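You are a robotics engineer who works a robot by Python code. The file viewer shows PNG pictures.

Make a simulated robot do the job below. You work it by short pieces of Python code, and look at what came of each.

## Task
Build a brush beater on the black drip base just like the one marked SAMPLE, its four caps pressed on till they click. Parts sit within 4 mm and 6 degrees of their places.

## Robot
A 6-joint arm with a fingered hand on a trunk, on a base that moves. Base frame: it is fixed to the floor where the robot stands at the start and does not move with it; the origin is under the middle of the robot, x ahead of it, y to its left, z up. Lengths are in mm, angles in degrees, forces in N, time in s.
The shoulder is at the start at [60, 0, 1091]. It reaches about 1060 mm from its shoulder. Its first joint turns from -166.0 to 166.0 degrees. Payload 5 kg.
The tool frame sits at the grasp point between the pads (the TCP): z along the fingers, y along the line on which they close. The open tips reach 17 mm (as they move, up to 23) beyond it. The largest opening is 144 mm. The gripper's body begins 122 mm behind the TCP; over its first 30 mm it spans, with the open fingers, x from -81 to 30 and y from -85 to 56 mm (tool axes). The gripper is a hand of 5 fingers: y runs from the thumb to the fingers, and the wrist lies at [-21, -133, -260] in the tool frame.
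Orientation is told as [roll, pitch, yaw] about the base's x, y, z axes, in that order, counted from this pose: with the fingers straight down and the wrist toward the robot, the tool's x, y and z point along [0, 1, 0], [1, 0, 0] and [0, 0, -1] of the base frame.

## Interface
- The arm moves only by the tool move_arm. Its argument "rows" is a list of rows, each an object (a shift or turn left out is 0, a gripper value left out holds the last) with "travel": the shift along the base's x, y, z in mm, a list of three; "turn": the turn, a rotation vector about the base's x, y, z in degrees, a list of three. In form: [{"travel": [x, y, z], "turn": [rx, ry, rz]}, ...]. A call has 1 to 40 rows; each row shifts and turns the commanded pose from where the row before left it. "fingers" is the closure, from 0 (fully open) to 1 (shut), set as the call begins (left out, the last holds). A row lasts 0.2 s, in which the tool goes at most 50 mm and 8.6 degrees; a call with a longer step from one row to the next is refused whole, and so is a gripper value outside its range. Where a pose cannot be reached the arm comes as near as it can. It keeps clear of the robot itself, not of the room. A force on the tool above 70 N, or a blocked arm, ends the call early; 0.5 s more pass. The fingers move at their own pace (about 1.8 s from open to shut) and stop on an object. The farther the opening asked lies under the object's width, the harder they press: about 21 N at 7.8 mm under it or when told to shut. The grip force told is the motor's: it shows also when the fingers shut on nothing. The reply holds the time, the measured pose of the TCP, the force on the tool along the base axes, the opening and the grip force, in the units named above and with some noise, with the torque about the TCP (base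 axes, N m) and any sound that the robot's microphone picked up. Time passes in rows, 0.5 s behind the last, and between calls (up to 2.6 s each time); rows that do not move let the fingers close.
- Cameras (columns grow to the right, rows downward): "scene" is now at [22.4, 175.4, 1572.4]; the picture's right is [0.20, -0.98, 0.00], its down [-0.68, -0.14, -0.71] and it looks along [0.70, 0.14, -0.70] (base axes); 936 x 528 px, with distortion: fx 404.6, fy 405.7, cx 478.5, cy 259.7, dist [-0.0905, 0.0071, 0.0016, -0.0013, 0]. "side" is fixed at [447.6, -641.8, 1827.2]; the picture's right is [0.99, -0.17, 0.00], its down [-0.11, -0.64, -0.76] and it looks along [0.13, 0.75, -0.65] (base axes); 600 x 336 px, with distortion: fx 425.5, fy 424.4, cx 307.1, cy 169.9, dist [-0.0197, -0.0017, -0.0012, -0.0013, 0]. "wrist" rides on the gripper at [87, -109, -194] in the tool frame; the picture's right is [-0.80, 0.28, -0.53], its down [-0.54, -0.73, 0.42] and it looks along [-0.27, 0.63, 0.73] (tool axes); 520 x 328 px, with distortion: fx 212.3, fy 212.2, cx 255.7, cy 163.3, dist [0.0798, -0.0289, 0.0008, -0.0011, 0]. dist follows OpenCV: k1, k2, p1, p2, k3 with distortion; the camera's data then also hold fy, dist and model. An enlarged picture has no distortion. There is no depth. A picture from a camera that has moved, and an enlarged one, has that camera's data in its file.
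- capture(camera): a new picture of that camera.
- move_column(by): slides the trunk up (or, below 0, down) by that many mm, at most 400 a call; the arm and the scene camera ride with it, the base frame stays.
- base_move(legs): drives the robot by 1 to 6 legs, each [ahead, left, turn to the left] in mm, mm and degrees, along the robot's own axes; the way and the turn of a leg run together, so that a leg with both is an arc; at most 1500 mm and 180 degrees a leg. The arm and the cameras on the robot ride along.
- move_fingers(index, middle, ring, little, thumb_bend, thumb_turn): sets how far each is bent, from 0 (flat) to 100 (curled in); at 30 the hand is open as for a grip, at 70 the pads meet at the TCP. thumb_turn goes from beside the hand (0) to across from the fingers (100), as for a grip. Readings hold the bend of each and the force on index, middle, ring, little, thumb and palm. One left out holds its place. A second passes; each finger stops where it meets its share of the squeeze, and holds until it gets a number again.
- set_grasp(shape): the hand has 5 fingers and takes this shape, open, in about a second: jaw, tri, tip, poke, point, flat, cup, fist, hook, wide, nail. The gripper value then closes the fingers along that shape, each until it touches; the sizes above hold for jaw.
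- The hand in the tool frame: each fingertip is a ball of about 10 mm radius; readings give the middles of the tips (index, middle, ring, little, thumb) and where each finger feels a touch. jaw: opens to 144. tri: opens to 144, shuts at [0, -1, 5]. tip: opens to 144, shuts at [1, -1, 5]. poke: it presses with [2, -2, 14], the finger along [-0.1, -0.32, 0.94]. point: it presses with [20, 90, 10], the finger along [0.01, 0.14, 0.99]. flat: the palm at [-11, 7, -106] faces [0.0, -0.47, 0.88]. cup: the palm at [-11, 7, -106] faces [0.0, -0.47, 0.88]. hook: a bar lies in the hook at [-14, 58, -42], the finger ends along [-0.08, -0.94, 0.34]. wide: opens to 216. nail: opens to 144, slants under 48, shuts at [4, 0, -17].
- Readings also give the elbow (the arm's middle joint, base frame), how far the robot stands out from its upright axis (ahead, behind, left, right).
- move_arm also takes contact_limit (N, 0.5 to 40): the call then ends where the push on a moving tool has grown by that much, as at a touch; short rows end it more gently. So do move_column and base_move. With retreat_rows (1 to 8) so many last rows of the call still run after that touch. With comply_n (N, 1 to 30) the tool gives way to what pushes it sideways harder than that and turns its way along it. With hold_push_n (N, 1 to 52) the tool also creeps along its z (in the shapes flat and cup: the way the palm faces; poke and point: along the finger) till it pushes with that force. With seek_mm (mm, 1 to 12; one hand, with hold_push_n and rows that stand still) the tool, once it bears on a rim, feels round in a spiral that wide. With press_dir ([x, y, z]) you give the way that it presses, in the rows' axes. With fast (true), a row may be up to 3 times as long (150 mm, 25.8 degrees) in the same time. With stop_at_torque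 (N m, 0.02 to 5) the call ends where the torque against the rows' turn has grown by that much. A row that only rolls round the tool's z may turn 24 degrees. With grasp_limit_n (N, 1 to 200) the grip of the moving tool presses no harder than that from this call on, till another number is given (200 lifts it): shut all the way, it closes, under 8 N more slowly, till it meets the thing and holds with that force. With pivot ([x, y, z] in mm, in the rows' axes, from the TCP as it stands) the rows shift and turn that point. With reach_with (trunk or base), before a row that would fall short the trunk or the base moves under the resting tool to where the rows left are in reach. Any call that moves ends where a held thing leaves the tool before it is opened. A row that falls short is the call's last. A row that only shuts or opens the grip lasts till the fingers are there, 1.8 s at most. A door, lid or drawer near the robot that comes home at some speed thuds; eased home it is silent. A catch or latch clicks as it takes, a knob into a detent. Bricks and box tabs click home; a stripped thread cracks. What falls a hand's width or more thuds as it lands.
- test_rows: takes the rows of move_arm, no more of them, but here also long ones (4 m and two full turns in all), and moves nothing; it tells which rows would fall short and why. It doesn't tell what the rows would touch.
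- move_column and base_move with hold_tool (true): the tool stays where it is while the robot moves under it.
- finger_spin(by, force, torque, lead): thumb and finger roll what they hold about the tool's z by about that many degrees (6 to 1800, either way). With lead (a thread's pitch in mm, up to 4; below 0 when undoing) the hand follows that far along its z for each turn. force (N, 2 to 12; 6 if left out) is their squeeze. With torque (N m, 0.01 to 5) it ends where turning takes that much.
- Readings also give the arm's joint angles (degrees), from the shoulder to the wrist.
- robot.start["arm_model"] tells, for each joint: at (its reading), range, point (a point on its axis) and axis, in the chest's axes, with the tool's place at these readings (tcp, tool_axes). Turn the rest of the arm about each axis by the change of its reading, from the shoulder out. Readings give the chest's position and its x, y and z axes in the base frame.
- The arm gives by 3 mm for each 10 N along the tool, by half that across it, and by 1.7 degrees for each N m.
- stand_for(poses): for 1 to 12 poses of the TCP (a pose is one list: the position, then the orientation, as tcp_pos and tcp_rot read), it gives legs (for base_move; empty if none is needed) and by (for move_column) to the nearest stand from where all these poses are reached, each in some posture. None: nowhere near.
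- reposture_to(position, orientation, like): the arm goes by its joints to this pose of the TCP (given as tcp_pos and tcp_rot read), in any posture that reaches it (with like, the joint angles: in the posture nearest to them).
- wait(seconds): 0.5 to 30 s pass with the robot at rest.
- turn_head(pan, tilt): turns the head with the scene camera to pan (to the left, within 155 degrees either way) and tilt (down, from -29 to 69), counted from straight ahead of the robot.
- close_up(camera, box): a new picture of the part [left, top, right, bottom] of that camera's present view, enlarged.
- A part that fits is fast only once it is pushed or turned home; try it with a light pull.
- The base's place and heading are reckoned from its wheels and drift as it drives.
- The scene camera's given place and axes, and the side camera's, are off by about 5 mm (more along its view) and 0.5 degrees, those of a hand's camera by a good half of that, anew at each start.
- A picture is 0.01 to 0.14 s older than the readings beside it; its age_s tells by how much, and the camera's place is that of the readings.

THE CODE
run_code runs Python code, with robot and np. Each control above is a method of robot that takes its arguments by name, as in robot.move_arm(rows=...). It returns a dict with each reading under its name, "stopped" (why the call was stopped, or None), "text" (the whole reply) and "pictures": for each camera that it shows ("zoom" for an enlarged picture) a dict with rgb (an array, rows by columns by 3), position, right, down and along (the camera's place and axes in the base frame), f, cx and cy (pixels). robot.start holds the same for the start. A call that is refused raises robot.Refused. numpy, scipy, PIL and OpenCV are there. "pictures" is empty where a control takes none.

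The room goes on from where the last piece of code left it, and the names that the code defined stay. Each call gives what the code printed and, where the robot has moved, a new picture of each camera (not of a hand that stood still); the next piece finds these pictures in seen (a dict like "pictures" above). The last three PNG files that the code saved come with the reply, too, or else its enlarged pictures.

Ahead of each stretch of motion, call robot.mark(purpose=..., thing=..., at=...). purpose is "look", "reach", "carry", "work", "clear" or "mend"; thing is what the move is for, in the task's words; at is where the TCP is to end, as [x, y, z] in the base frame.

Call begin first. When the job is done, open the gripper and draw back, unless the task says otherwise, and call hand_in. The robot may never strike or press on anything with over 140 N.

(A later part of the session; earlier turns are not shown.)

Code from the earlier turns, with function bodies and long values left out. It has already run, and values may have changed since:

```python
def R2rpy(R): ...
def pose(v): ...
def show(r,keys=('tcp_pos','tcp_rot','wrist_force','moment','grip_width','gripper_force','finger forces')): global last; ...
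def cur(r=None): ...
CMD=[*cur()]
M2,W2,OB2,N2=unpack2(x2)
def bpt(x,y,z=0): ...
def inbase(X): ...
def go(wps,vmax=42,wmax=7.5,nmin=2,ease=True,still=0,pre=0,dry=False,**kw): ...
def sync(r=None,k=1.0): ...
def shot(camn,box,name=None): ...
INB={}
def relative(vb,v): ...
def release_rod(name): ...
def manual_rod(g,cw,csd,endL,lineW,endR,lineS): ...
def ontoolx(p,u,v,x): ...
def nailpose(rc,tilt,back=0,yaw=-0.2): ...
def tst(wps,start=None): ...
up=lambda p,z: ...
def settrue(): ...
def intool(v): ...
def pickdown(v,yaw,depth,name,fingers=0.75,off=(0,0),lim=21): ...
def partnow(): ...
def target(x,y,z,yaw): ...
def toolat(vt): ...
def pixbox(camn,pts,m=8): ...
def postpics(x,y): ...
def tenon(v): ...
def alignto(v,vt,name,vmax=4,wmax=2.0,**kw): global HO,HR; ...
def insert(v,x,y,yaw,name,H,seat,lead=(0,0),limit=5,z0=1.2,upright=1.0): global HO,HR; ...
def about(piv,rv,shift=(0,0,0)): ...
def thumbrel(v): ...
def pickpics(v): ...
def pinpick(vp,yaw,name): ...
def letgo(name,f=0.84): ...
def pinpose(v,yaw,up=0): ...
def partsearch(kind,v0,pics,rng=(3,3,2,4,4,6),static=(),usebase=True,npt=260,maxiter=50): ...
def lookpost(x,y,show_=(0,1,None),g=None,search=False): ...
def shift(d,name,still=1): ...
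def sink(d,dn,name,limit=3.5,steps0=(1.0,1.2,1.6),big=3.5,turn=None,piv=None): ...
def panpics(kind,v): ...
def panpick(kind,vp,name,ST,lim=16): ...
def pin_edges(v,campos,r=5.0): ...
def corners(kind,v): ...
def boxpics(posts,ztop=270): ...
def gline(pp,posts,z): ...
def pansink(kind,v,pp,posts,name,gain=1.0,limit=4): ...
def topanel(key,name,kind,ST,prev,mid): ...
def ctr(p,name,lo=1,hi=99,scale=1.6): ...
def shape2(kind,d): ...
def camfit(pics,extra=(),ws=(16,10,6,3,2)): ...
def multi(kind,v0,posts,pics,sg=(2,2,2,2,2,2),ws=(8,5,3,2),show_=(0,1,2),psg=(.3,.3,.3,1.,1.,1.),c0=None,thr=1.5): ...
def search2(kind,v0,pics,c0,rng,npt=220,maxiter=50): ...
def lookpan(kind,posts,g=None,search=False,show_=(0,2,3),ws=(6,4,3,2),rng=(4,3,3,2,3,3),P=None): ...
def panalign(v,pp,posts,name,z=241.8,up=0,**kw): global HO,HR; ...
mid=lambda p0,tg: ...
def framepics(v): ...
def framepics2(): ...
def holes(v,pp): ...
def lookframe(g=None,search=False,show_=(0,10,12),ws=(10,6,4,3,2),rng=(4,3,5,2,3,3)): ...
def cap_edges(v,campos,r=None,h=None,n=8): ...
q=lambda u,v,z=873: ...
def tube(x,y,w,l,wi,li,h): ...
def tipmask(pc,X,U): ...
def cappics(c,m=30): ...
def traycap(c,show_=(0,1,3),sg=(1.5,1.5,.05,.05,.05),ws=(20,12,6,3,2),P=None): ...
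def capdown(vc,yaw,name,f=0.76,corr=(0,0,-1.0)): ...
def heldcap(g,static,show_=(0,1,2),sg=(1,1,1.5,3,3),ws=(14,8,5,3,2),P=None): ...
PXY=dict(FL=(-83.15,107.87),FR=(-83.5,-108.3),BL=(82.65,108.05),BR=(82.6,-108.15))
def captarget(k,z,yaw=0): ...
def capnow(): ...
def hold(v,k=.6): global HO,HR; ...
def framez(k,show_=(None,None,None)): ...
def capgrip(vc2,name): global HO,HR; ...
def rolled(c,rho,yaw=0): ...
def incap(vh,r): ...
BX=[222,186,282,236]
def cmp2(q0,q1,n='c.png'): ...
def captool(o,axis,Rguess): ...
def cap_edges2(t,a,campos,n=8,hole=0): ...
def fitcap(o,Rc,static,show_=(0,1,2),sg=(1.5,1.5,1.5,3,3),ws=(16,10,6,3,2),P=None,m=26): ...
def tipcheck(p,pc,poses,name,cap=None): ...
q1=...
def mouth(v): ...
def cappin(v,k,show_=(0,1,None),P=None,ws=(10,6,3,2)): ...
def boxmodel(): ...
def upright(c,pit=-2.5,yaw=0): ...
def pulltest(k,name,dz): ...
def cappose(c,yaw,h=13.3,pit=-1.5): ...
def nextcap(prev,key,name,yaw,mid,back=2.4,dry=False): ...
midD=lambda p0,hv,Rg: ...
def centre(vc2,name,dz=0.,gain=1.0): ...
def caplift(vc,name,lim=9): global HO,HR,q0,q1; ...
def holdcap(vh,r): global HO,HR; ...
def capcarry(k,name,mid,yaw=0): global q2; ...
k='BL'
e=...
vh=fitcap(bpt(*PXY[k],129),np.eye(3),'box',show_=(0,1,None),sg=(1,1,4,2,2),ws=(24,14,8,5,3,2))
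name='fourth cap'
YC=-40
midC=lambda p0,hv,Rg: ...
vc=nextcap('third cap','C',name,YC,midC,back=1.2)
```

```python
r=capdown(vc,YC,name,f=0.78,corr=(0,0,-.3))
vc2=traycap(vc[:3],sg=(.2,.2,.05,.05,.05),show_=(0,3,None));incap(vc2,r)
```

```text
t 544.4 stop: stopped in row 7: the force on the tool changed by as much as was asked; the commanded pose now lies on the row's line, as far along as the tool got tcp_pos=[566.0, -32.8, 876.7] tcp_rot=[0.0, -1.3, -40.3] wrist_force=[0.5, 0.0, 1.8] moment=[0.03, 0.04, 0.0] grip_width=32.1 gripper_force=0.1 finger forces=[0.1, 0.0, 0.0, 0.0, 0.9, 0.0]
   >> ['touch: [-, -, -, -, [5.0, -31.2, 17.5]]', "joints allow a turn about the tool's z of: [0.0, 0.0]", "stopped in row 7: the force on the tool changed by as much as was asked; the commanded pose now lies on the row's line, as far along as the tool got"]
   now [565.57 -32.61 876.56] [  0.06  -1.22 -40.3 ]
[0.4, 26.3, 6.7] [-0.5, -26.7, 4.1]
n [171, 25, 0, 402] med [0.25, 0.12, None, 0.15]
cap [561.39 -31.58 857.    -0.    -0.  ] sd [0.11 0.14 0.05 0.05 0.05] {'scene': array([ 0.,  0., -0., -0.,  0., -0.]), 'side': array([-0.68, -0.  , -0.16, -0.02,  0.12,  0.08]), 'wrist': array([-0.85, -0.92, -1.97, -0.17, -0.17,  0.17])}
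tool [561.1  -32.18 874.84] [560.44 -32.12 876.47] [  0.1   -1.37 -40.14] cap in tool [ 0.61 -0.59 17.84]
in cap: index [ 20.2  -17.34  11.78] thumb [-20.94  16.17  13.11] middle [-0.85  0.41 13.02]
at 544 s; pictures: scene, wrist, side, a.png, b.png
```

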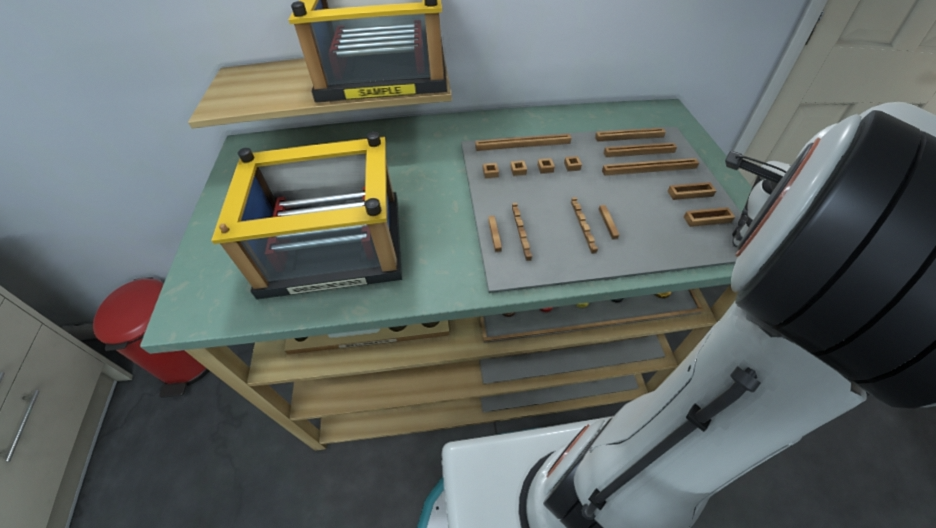

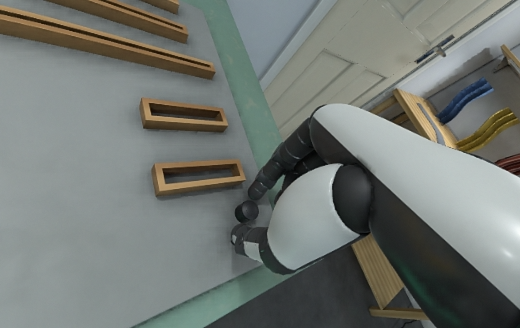

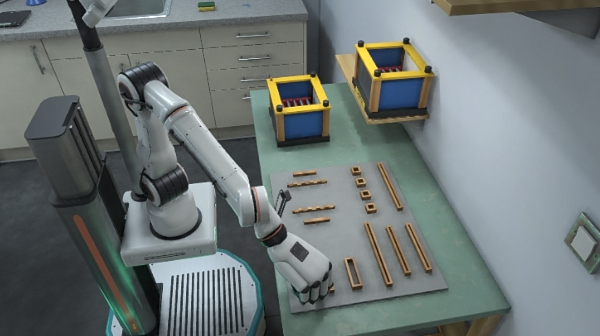

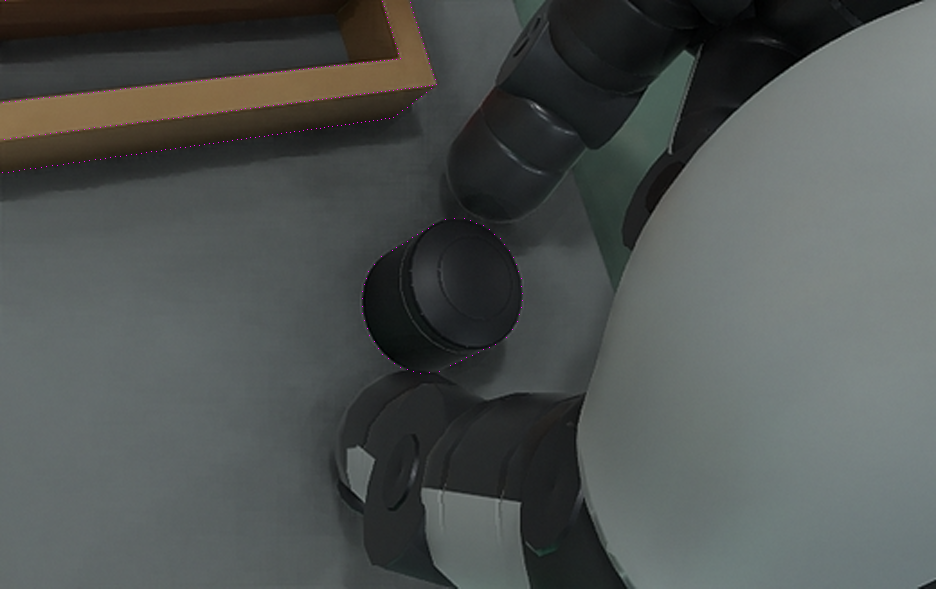

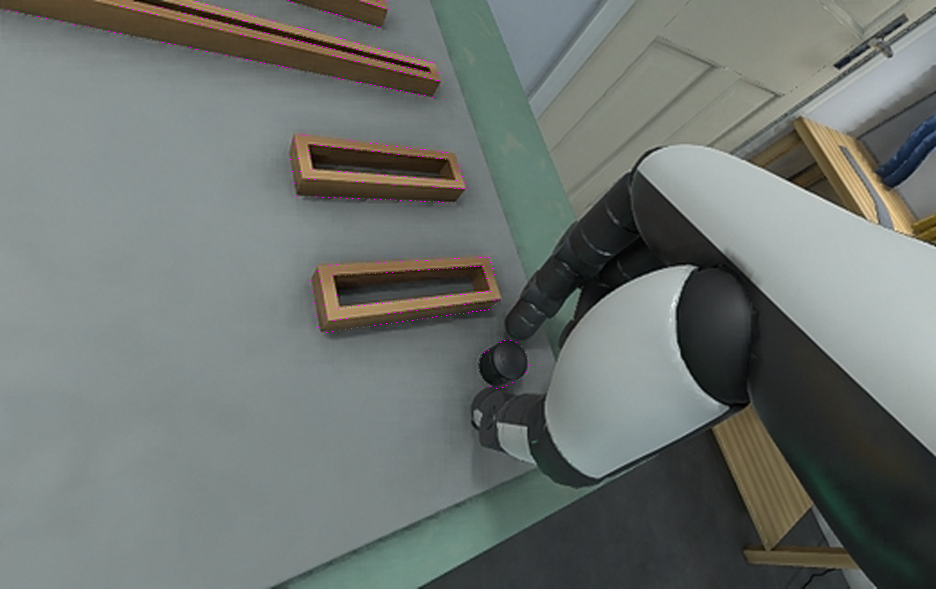

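```python
vh=caplift(vc2,name)
```

```text
t 545.5 stop: None tcp_pos=[565.8, -32.8, 877.1] tcp_rot=[0.0, -1.4, -40.3] wrist_force=[-0.2, 0.5, -0.6] moment=[-0.01, 0.01, 0.0] grip_width=15.4 gripper_force=8.8 finger forces=[7.0, 0.1, 0.0, 0.0, 7.0, 0.0]
   >> ['mean force: [-0.18, 0.08, 0.27]', 'touch: [[1.1, 7.5, 5.7], -, -, -, [-0.5, -12.7, 5.5]]', "joints allow a turn about the tool's z of: [0.0, 0.0]"]
[1.1, 16.1, 6.0] [0.2, -22.5, 3.7]
t 546.8 stop: None tcp_pos=[566.9, -32.8, 897.3] tcp_rot=[0.0, -1.4, -40.3] wrist_force=[-0.6, -0.6, -1.0] moment=[-0.02, -0.01, -0.02] grip_width=15.5 gripper_force=9.1 finger forces=[9.2, 0.0, 0.0, 0.1, 9.3, 0.0]
   >> ['touch: [[2.0, 9.5, 4.9], -, -, -, [0.3, -13.7, 3.8]]', "joints allow a turn about the tool's z of: [0.0, -110.0]"]
[[2.2, 15.8, 6.5], [-11.6, -3.6, -81.9], [-36.2, -7.0, -93.3], [-52.7, -8.2, -100.3], [0.2, -20.9, 3.0]]
n [154, 65, 0, 474] med [0.22, 0.18, None, 0.13]
cap [560.13 -30.03 877.9 ] axis [ -1.1   0.3 100. ] sd [0.34 0.73 1.08 2.55 1.5 ] {'scene': array([ 0.,  0., -0., -0.,  0.,  0.]), 'side': array([ 0.  , -0.03, -0.03, -0.01,  0.  , -0.  ]), 'wrist': array([-2.6 , -0.31, -1.72, -0.09, -0.11,  0.26])}
in cap: index [ 15.06 -10.22  13.19] thumb [-14.29  12.    16.09] middle [ 0.9  -0.59 14.61]
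in tool [ 0.33 -2.51 19.4 ] [-0.23  0.94]
at 547 s; pictures: scene, wrist, side, a.png, b.png, c.png
```

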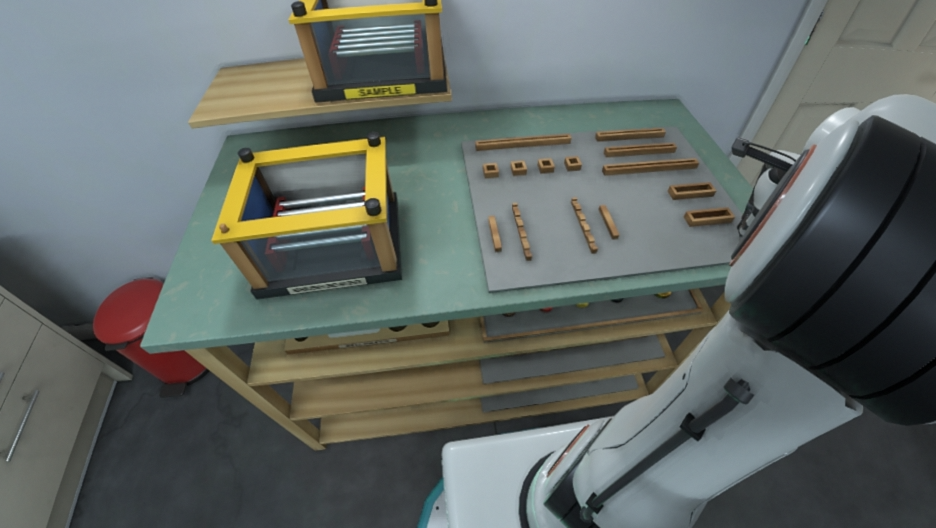

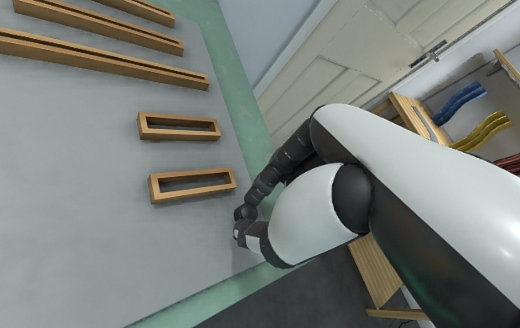

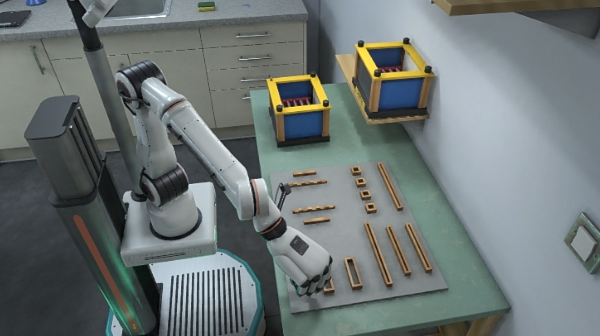

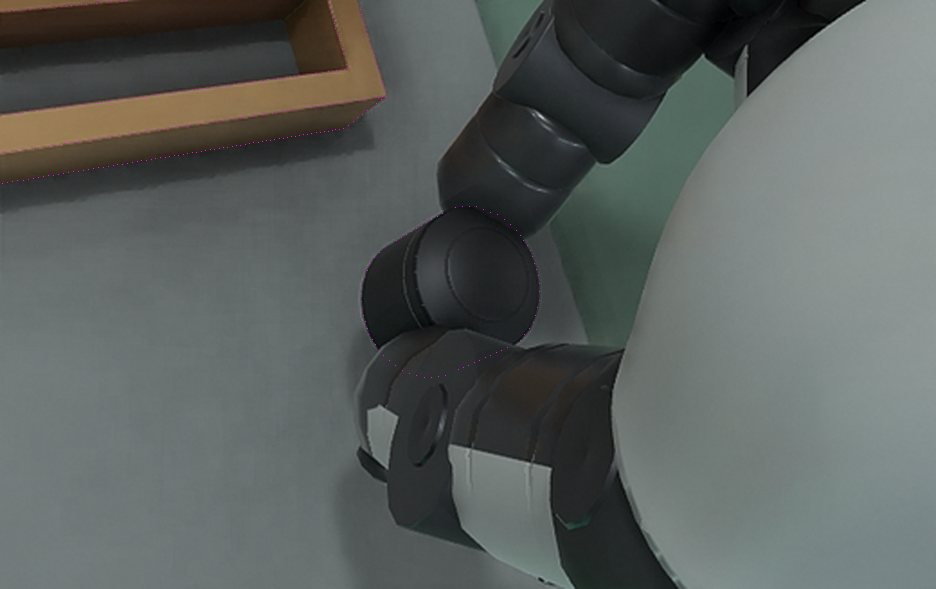

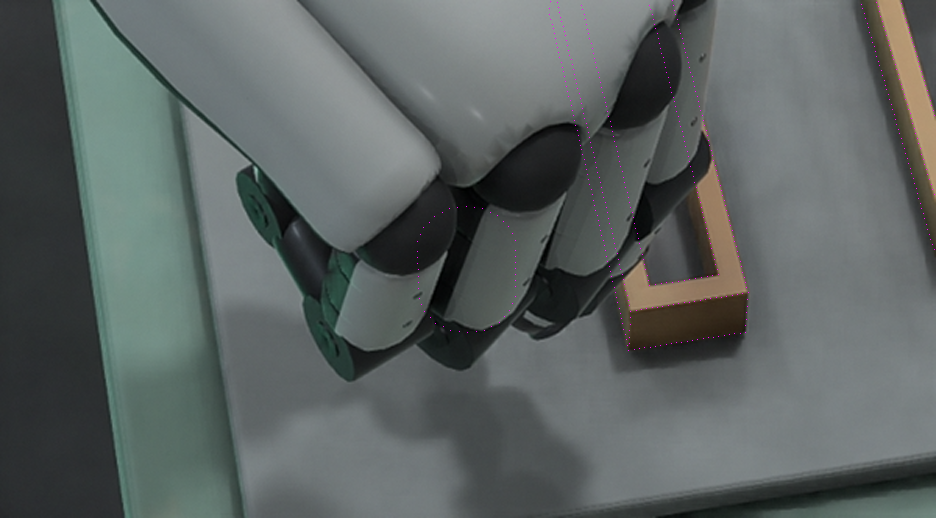

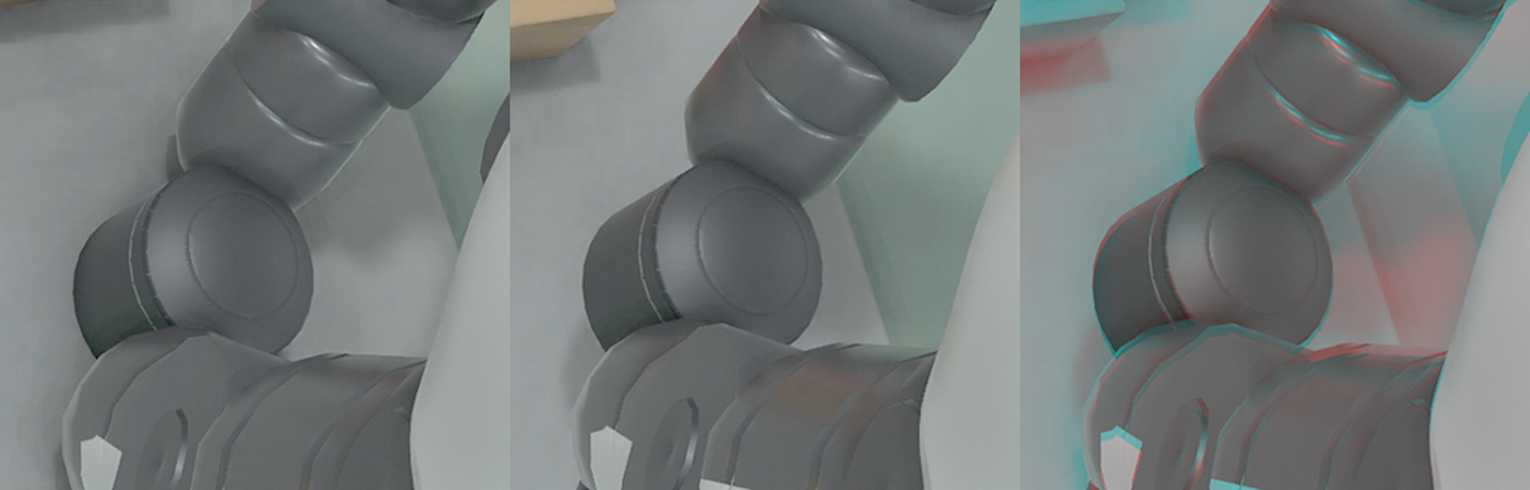

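```python
holdcap(vh,last);k='FL';tg,Rg=captarget(k,146);p0=CMD[0].copy();print(tg,R2rpy(Rg))
w1=[(p0+[8,24,36],[0,-1.5,-37]),([625,260,1000],[0,-2,-16]),([618,540,1062],Rg)]
w2=[([584,630,1064],Rg),(tg+[1,-40,19],Rg),(tg+[0,-3,7],Rg),(tg,Rg)]
go(w1+w2,vmax=32,wmax=6,dry=True)
robot.mark(purpose='carry',thing=name,at=tg.tolist())
r=go(w1,vmax=32,wmax=6);print(r['fingertips'][0],r['fingertips'][4]);q2=shot('wrist',BX);cmp2(q1,q2)
```

```text
[ 0.33 -3.18 19.4 ] [-0.    0.02 -1.  ]
[ 572.12  837.56 1040.72] [-0.14 -1.37  0.  ]
31 every row is in reach
fingertips at the last pose, as now bent (base frame): [[588.0, 838.0, 1036.0], [565.0, 825.0, 1125.0], [562.0, 801.0, 1135.0], [561.0, 785.0, 1142.0], [551.0, 836.0, 1038.0]]
t 552.0 stop: None tcp_pos=[617.5, 538.6, 1062.9] tcp_rot=[-0.3, -1.6, 0.0] wrist_force=[0.3, -0.2, -0.4] moment=[0.01, 0.05, -0.01] grip_width=15.1 gripper_force=9.0 finger forces=[9.3, 0.0, 0.0, 0.0, 9.2, 0.0]
   >> ['touch: [[1.5, 9.0, 5.8], -, -, -, [0.0, -11.3, 5.7]]', "joints allow a turn about the tool's z of: [100.0, -130.0]"]
   cmd [ 618.  540. 1062.] [-0.14 -1.37  0.  ] err [-0.24 -1.02  0.77] [-0.16 -0.23 -0.08] rows 21
[0.8, 16.3, 6.5] [0.8, -20.7, 4.0]
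at 552 s; pictures: scene, wrist, side, c.png
```

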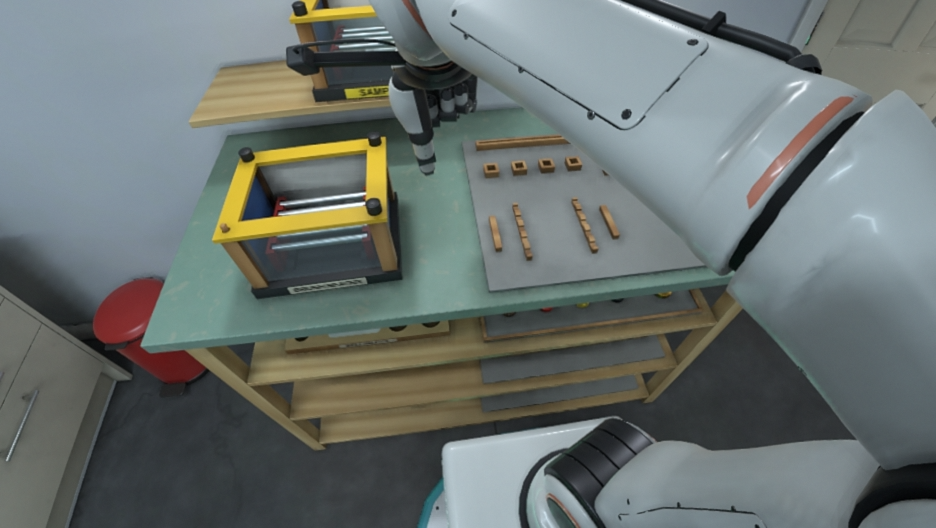

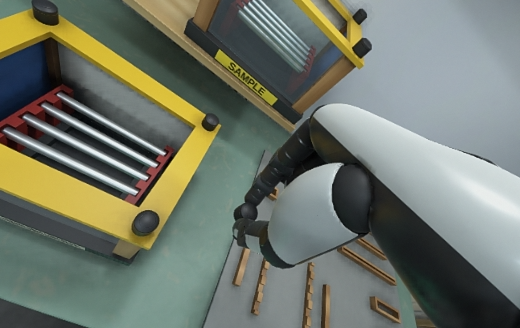

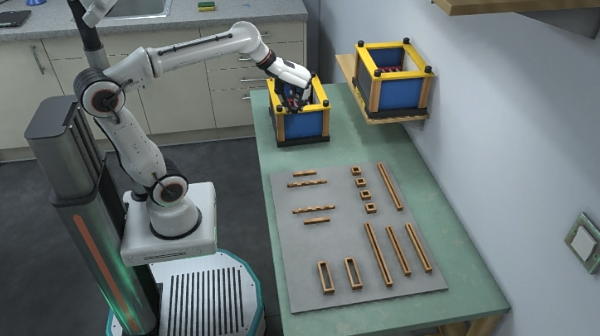

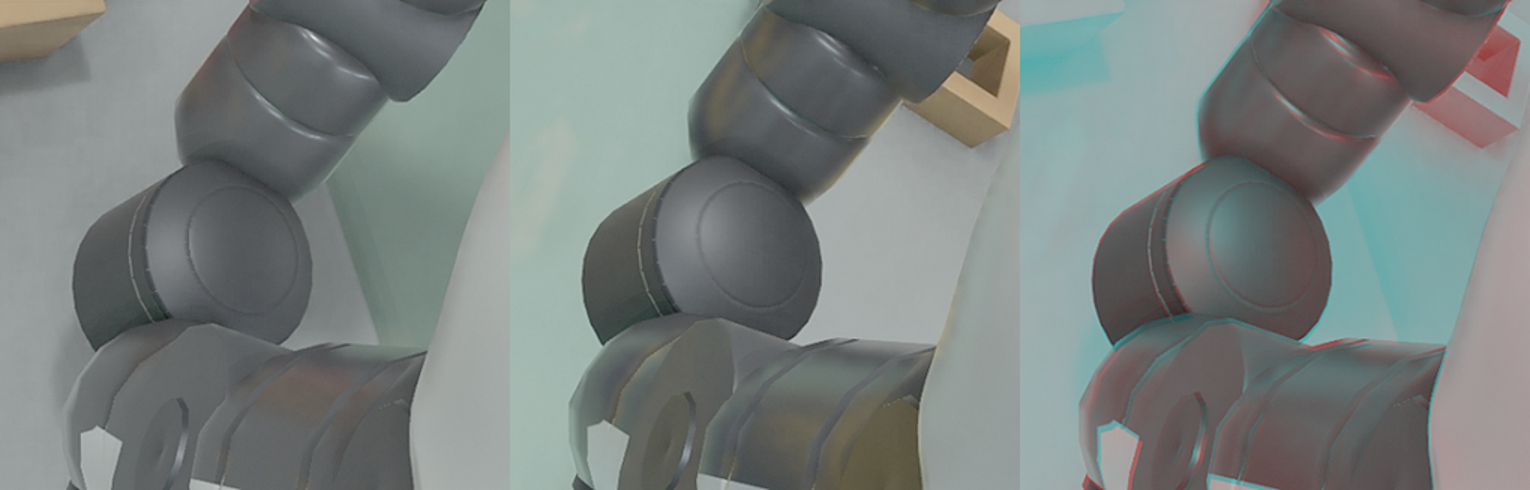

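```python
q1=q2
vh,e=capcarry(k,name,lambda p0,tg,Rg:w2[:2])
```

```text
[ 572.12  837.56 1040.72] [-0.14 -1.37  0.  ]
t 555.0 stop: None tcp_pos=[572.8, 835.9, 1040.1] tcp_rot=[-0.5, -1.3, -0.1] wrist_force=[0.6, 1.1, 0.8] moment=[0.02, -0.01, -0.04] grip_width=15.1 gripper_force=8.9 finger forces=[9.1, 0.1, 0.1, 0.0, 9.1, 0.0]
   >> ['touch: [[0.7, 9.5, 6.6], -, -, -, [-0.1, -11.6, 4.0]]', "joints allow a turn about the tool's z of: [60.0, -150.0]"]
   cmd [ 572.12  837.56 1040.72] [-0.14 -1.37  0.  ] err [ 0.15 -1.59 -0.51] [-0.34  0.09 -0.14] rows 13
[0.8, 16.3, 6.5] [0.8, -20.7, 4.0]
n [304, 191, 0, 214] med [0.33, 0.3, None, 0.4]
cap [ 566.08  837.8  1021.21] axis [  0.6  -0.3 100. ] sd [0.29 0.2  0.16 1.2  1.55] {'scene': array([-0.,  0.,  0., -0., -0.,  0.]), 'side': array([-0.03,  0.04,  0.01, -0.  , -0.  ,  0.01]), 'wrist': array([-0.7 , -0.65,  0.7 ,  0.07, -0.37,  0.05])}
in cap: index [17.64  0.66 14.39] thumb [-19.43   0.74  15.62] middle [ 0.09  0.3  15.49]
n [378, 239, 0, 259] med [0.38, 0.29, None, 0.43]
pin [-83.42 107.9 ] sd [0.22 0.6 ] axis [  0.78  -0.51 100.  ] mouth rel to seat [ 1.99 -0.56 18.04] sd [0.32 0.21 0.19]
at 555 s; pictures: scene, wrist, side, a.png, b.png, c.png
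```

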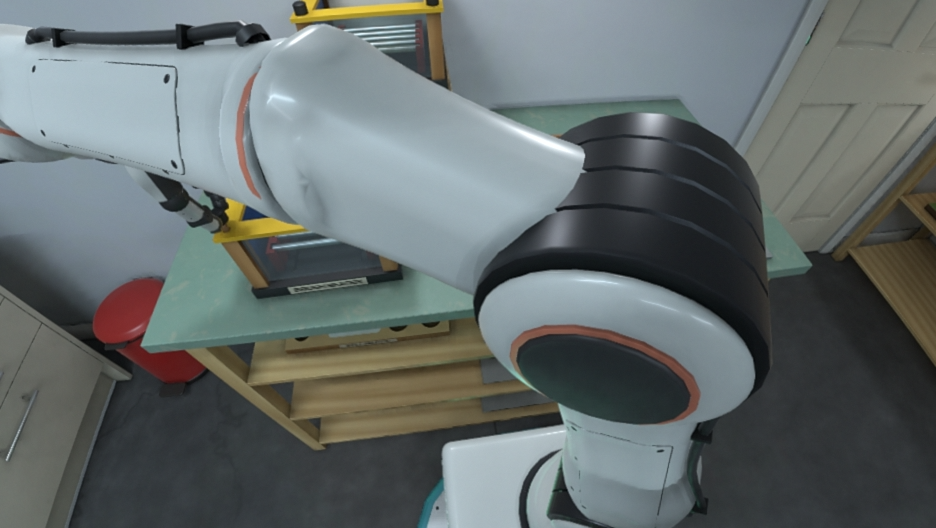

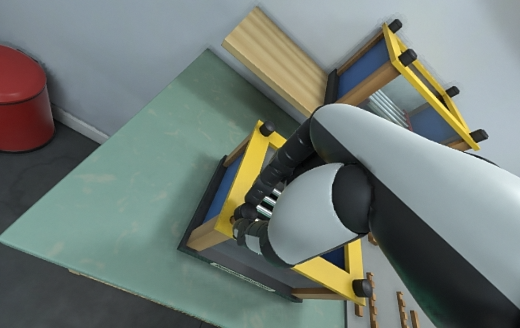

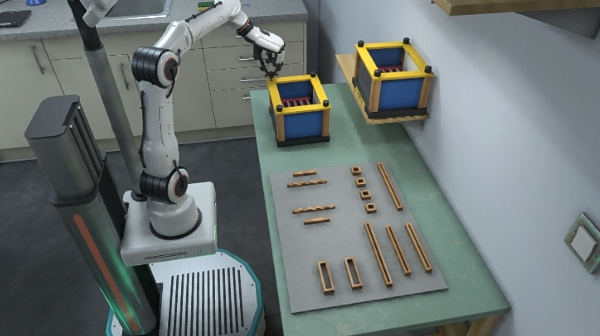

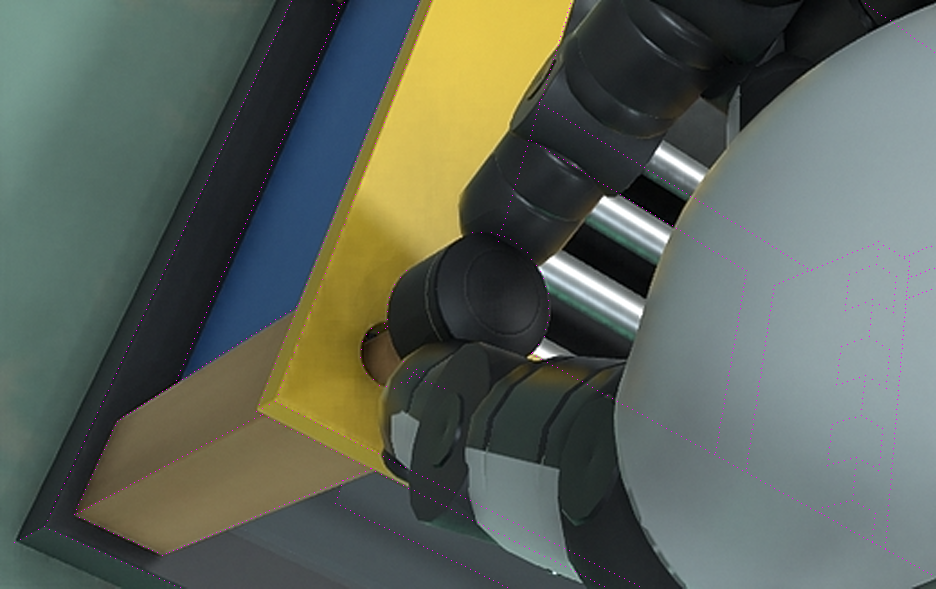

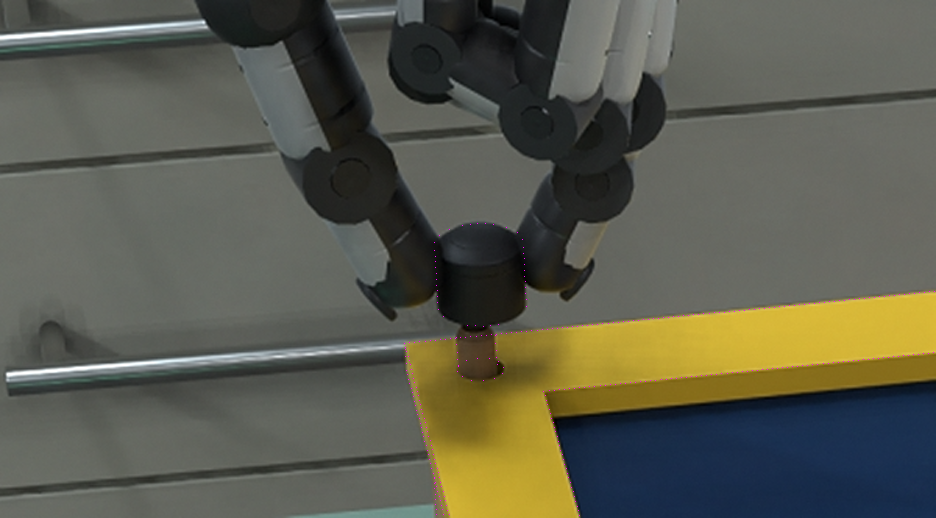

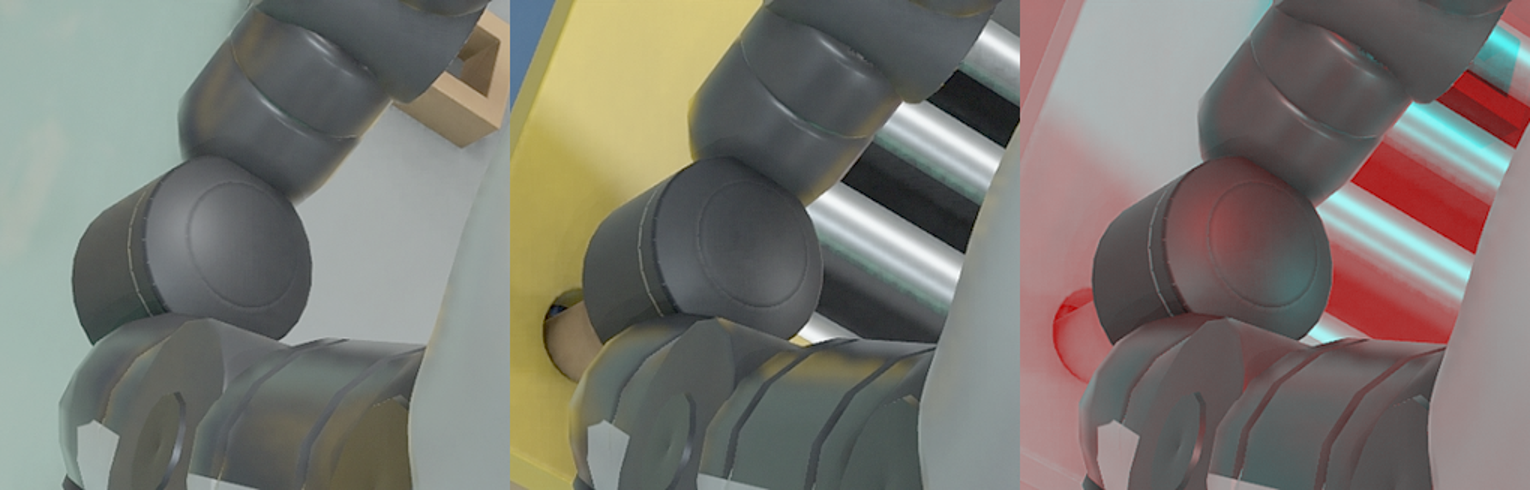

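```python
HO,HR=intool(vh)
r=sink([-1.8,-e[1],0],e[2]+2.2,name,limit=7,steps0=(2.5,2.5,1.5,1.5),big=2)
vh=fitcap(bpt(*PXY[k],129),np.eye(3),'box',show_=(0,1,None),sg=(1,1,4,2,2),ws=(24,14,8,5,3,2));print('mouth rel to seat',inbase(vh[:3])-np.r_[PXY[k],128])
```

```text
t 557.9 stop: None tcp_pos=[569.3, 836.7, 1022.8] tcp_rot=[-0.4, -1.4, -0.2] wrist_force=[-0.5, -1.2, 4.5] moment=[0.0, 0.02, -0.01] grip_width=15.6 gripper_force=8.8 finger forces=[9.2, 0.0, 0.0, 0.0, 9.8, 0.0]
   >> ['touch: [[0.8, 8.0, 5.0], -, -, -, [-0.4, -12.4, 3.8]]', "joints allow a turn about the tool's z of: [70.0, -150.0]", 'heard: snap']
sank 19.456458844873623 of 20.24299596283147 [0.8, 16.3, 6.5] [-0.3, -21.4, 3.7]
n [283, 201, 0, 204] med [0.17, 0.32, None, 0.35]
cap [ 564.54  838.45 1004.43] axis [ -0.3  -0.  100. ] sd [0.27 0.2  0.18 1.21 1.47] {'scene': array([-0., -0.,  0.,  0.,  0., -0.]), 'side': array([-0.05,  0.02, -0.01, -0.01,  0.  ,  0.02]), 'wrist': array([ 2.03, -2.74,  0.9 ,  0.34, -0.02,  0.06])}
in cap: index [19.14 -0.08 11.07] thumb [-18.62  -1.1   13.06] middle [ 1.6  -0.45 12.39]
mouth rel to seat [0.18 0.12 1.26]
at 558 s; pictures: scene, wrist, side, a.png, b.png
```

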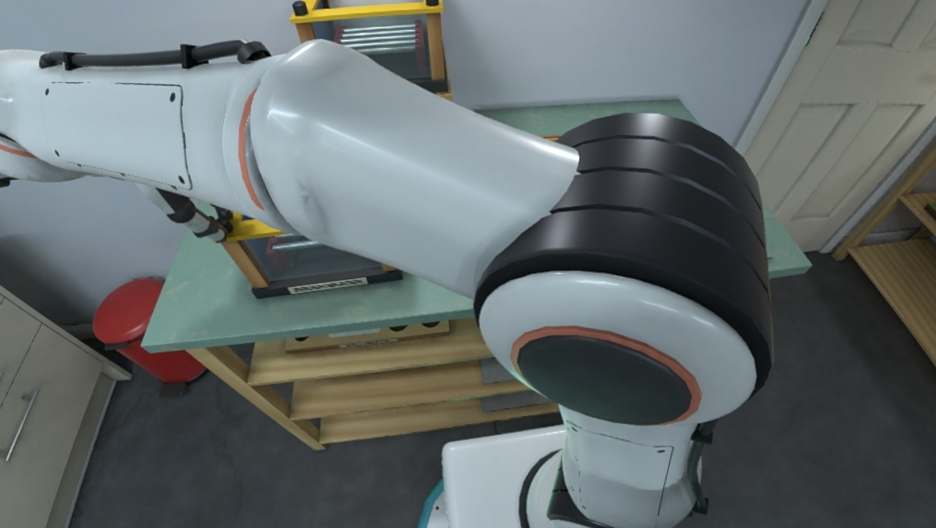

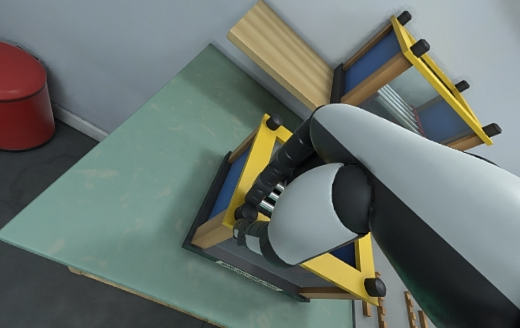

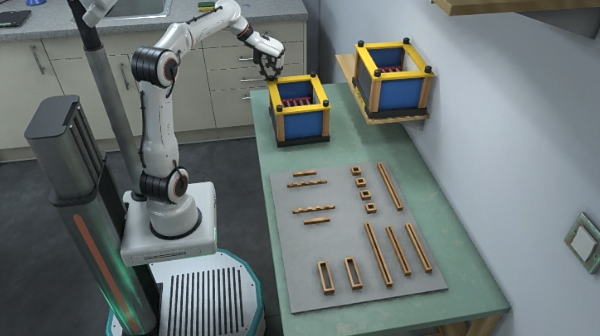

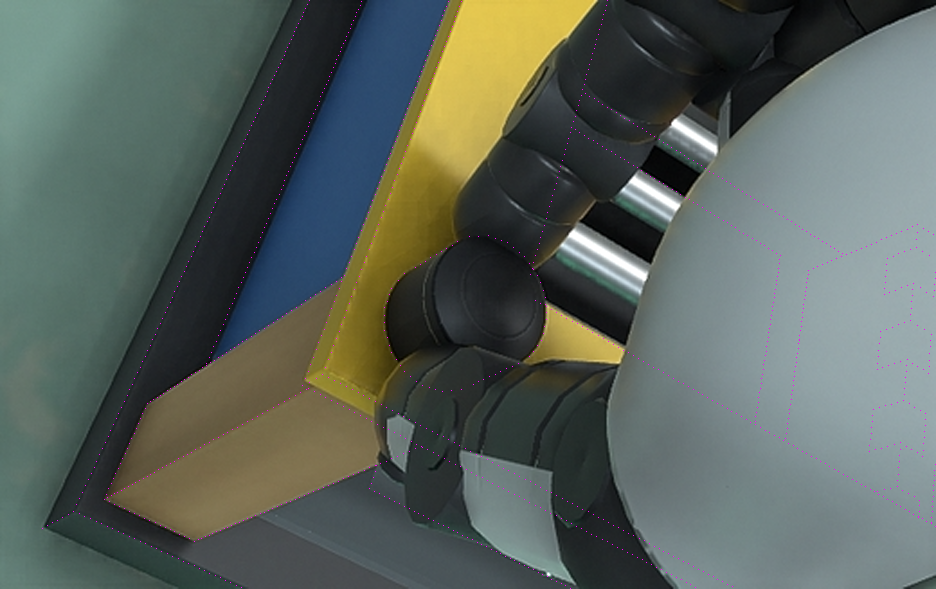

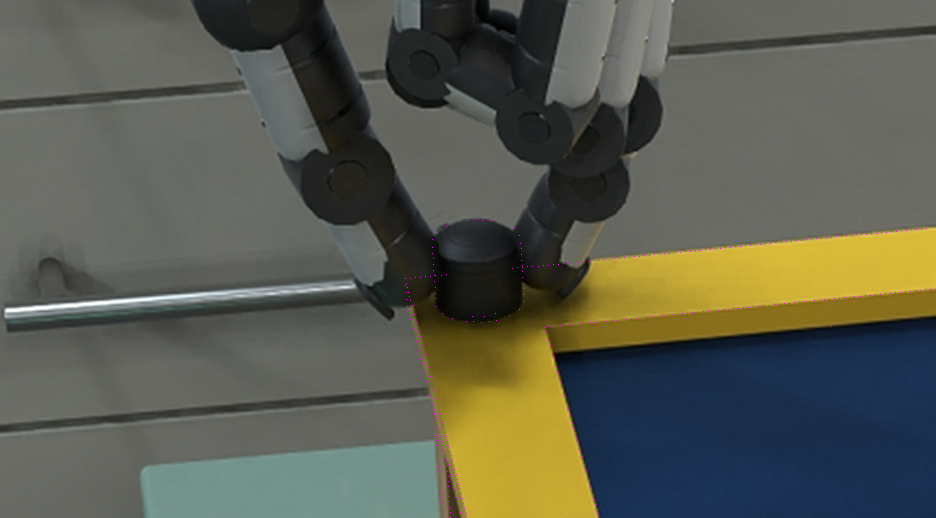

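```python
vfr=framez(k);u=relative(OB2['base'][1],vfr);INB['frame']=('frame',list(u));print(u)
vh=fitcap(bpt(*PXY[k],129),np.eye(3),'box',show_=(0,1,None),sg=(1,1,4,2,2),ws=(10,6,3,2));t,R=pose(vfr);print('cap in frame',(vh[:3]-t)@R)
```

```text
n [191, 149, 419, 0] med [0.22, 0.23, 0.22, None]
part [  0.11  -0.25 127.52  -0.01  -0.05  -0.37] sd [0.09 0.22 0.2  0.04 0.1  0.06]
{'scene': array([ 0., -0., -0.,  0., -0., -0.]), 'side': array([-0.31,  0.08, -1.09,  0.01,  0.01, -0.01]), 'wrist': array([ 0.79, -0.66,  0.76, -0.04, -0.08, -0.01])}
frame top at the pins {'FL': 127.43, 'FR': 127.47, 'BL': 127.58, 'BR': 127.61}
[  0.11  -0.25 127.52  -0.01  -0.05  -0.37]
n [283, 206, 0, 203] med [0.17, 0.27, None, 0.42]
cap [ 564.5   838.86 1003.75] axis [ -0.  -0. 100.] sd [0.28 0.2  0.17 1.22 1.56] {'scene': array([-0., -0.,  0.,  0.,  0.,  0.]), 'side': array([-0.04,  0.01, -0.05, -0.02,  0.01,  0.  ]), 'wrist': array([ 1.53, -1.47, -0.32,  0.12, -0.13,  0.02])}
in cap: index [18.96 -0.08 11.15] thumb [-18.8   -1.06  12.99] middle [ 1.43 -0.42 12.4 ]
cap in frame [-83.81 108.1    1.15]
at 558 s; pictures: a.png, b.png
```

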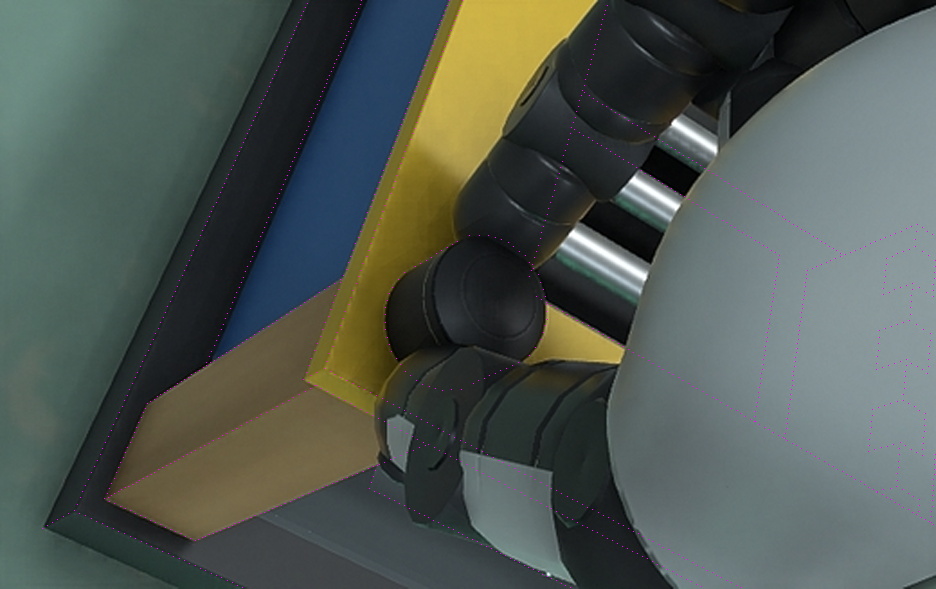

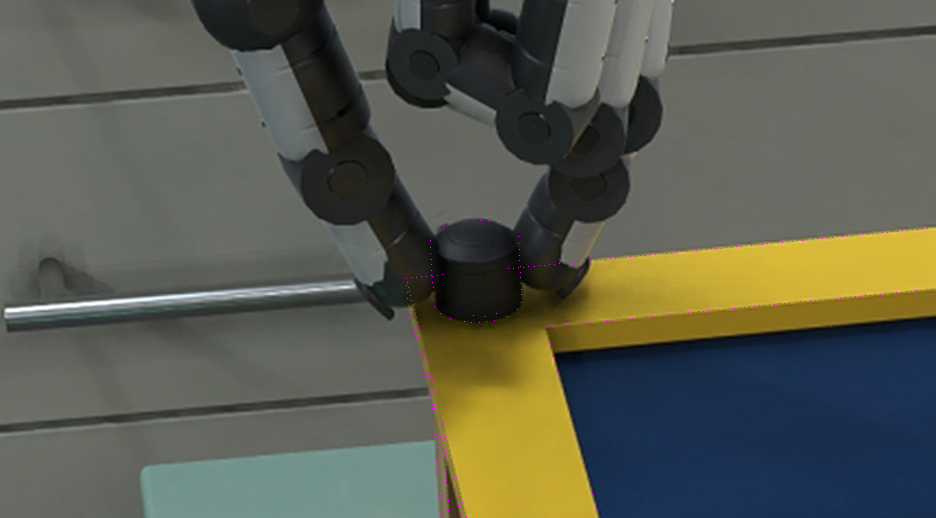

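```python
robot.mark(purpose='work',thing=name,at=(cur(last)[0]-[0,0,2]).tolist())
r=show(robot.move_arm(rows=[dict(travel=[0,0,-1.0])]*2+[dict(travel=[0,0,0])]*2,contact_limit=9));print(r['fingertips'][0],r['fingertips'][4])
vh=fitcap(bpt(*PXY[k],129),np.eye(3),'box',show_=(0,1,None),sg=(1,1,4,2,2),ws=(10,6,3,2));t,R=pose(vfr);print('cap in frame',(vh[:3]-t)@R)
```

```text
t 558.8 stop: None tcp_pos=[569.6, 837.3, 1022.2] tcp_rot=[-0.2, -1.4, -0.2] wrist_force=[-0.6, -0.3, 6.1] moment=[-0.03, 0.04, -0.01] grip_width=15.7 gripper_force=8.9 finger forces=[9.5, 0.0, 0.0, 0.0, 9.9, 0.1]
   >> ['mean force: [-0.36, -0.86, 5.03]', 'touch: [[2.9, 9.1, 4.7], -, -, -, [-0.3, -11.7, 4.1]]', "joints allow a turn about the tool's z of: [70.0, -160.0]"]
[0.8, 16.3, 6.5] [-0.3, -21.4, 3.7]
n [288, 198, 0, 200] med [0.17, 0.23, None, 0.42]
cap [ 564.4   838.67 1003.3 ] axis [ -0.1  -0.3 100. ] sd [0.29 0.2  0.16 1.2  1.57] {'scene': array([ 0.,  0.,  0.,  0.,  0., -0.]), 'side': array([-0.02,  0.  , -0.06, -0.02,  0.01,  0.  ]), 'wrist': array([ 0.78, -2.28, -1.53,  0.23, -0.19, -0.09])}
in cap: index [18.85  0.1  11.17] thumb [-18.91  -0.9   13.04] middle [ 1.31 -0.25 12.44]
cap in frame [-83.91 107.92   0.7 ]
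at 559 s; pictures: scene, wrist, side, a.png, b.png
```

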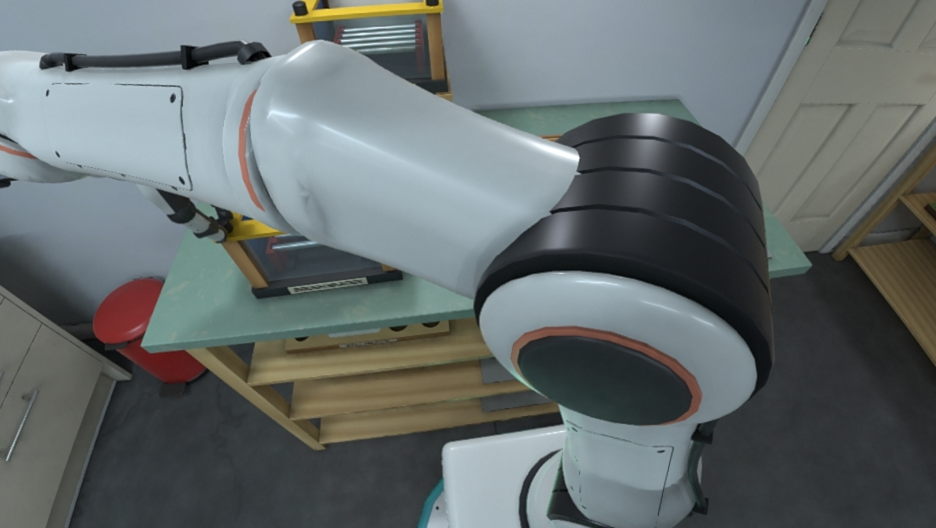

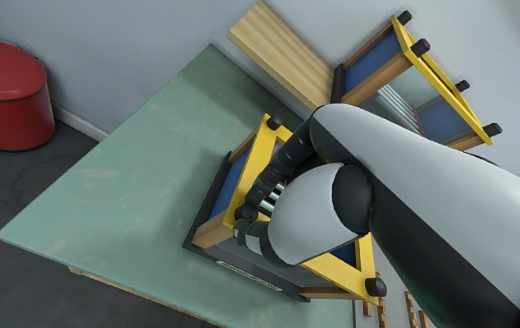

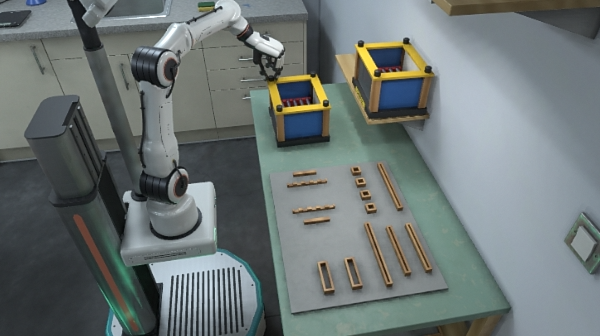

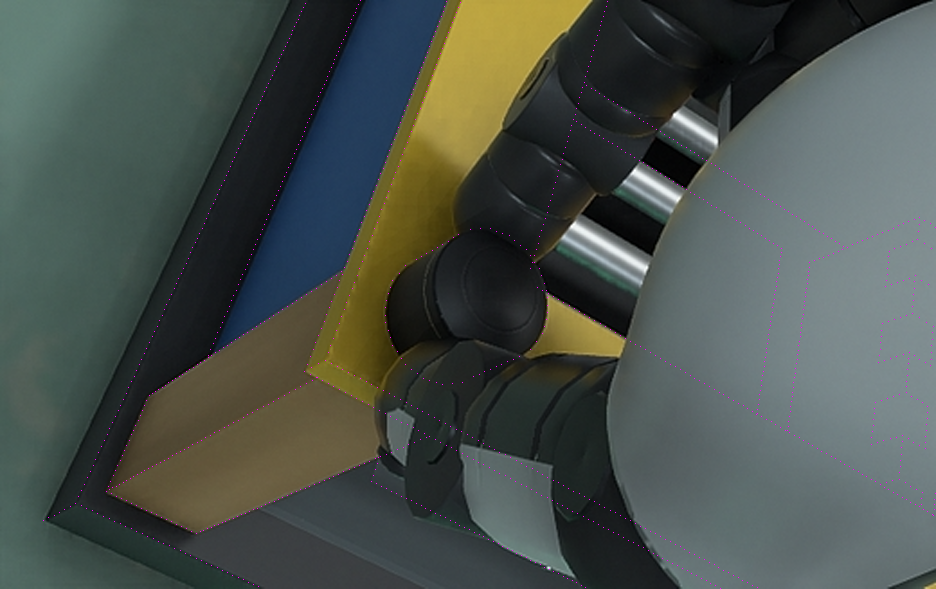

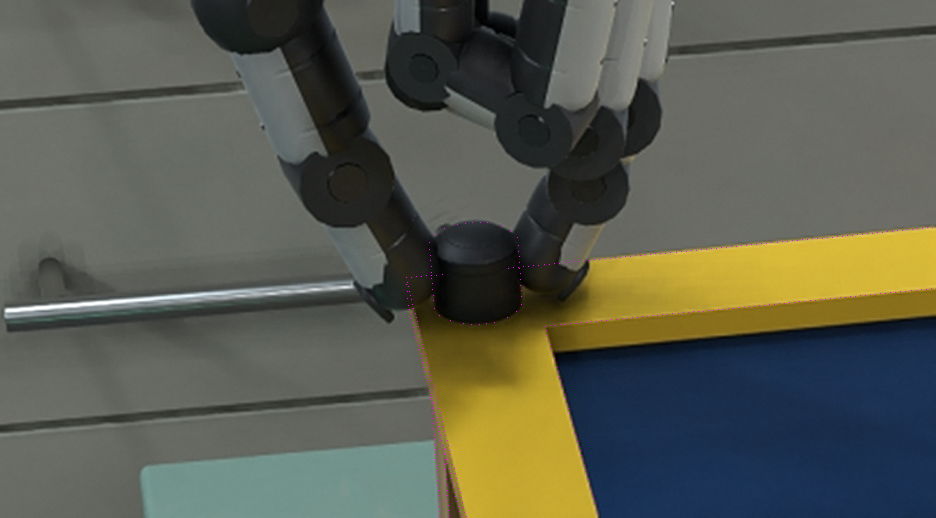

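```python
sync(last,1);r=pulltest(k,name,5.6)
vh=fitcap(bpt(*PXY[k],129),np.eye(3),'box',show_=(None,1,None),sg=(1,1,4,2,2),ws=(10,6,3,2));print(inbase(vh[:3]))
```

```text
t 560.1 stop: None tcp_pos=[570.8, 838.2, 1024.5] tcp_rot=[-0.5, -1.4, -0.2] wrist_force=[0.0, -0.3, -3.2] moment=[0.01, 0.02, -0.05] grip_width=15.6 gripper_force=8.6 finger forces=[8.9, 0.0, 0.0, 0.1, 9.0, 0.0]
   >> ['mean force: [0.22, 0.33, -2.39]', 'touch: [[0.6, 8.5, 6.4], -, -, -, [0.1, -12.5, 3.6]]', "joints allow a turn about the tool's z of: [60.0, -150.0]"]
[0.8, 16.3, 6.5] [-0.3, -21.4, 3.7]
n [185, 151, 425, 0] med [0.24, 0.26, 0.24, None]
part [  0.09  -0.01 127.84   0.04   0.05  -0.4 ] sd [0.09 0.22 0.2  0.04 0.1  0.06]
{'scene': array([-0., -0., -0., -0., -0.,  0.]), 'side': array([-0.39,  0.11, -1.12,  0.01, -0.  , -0.01]), 'wrist': array([-0.93, -2.28,  0.37, -0.09, -0.01, -0.07])}
frame top at the pins {'FL': 127.98, 'FR': 127.83, 'BL': 127.84, 'BR': 127.69}
n [274, 203, 0, 194] med [0.18, 0.22, None, 0.43]
cap [ 564.45  838.7  1003.41] axis [ -0.1  -0.2 100. ] sd [0.25 0.2  0.16 1.2  1.51] {'scene': array([ 0., -0., -0., -0.,  0., -0.]), 'side': array([-0.02, -0.02, -0.1 , -0.04,  0.  ,  0.01]), 'wrist': array([-1.02, -3.7 , -1.36,  0.13, -0.2 ,  0.01])}
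in cap: index [18.51  0.18 12.81] thumb [-19.25  -0.84  14.68] middle [ 0.98 -0.18 14.08]
[-83.06 108.24 128.25]
at 560 s; pictures: scene, wrist, side, a.png, b.png
```

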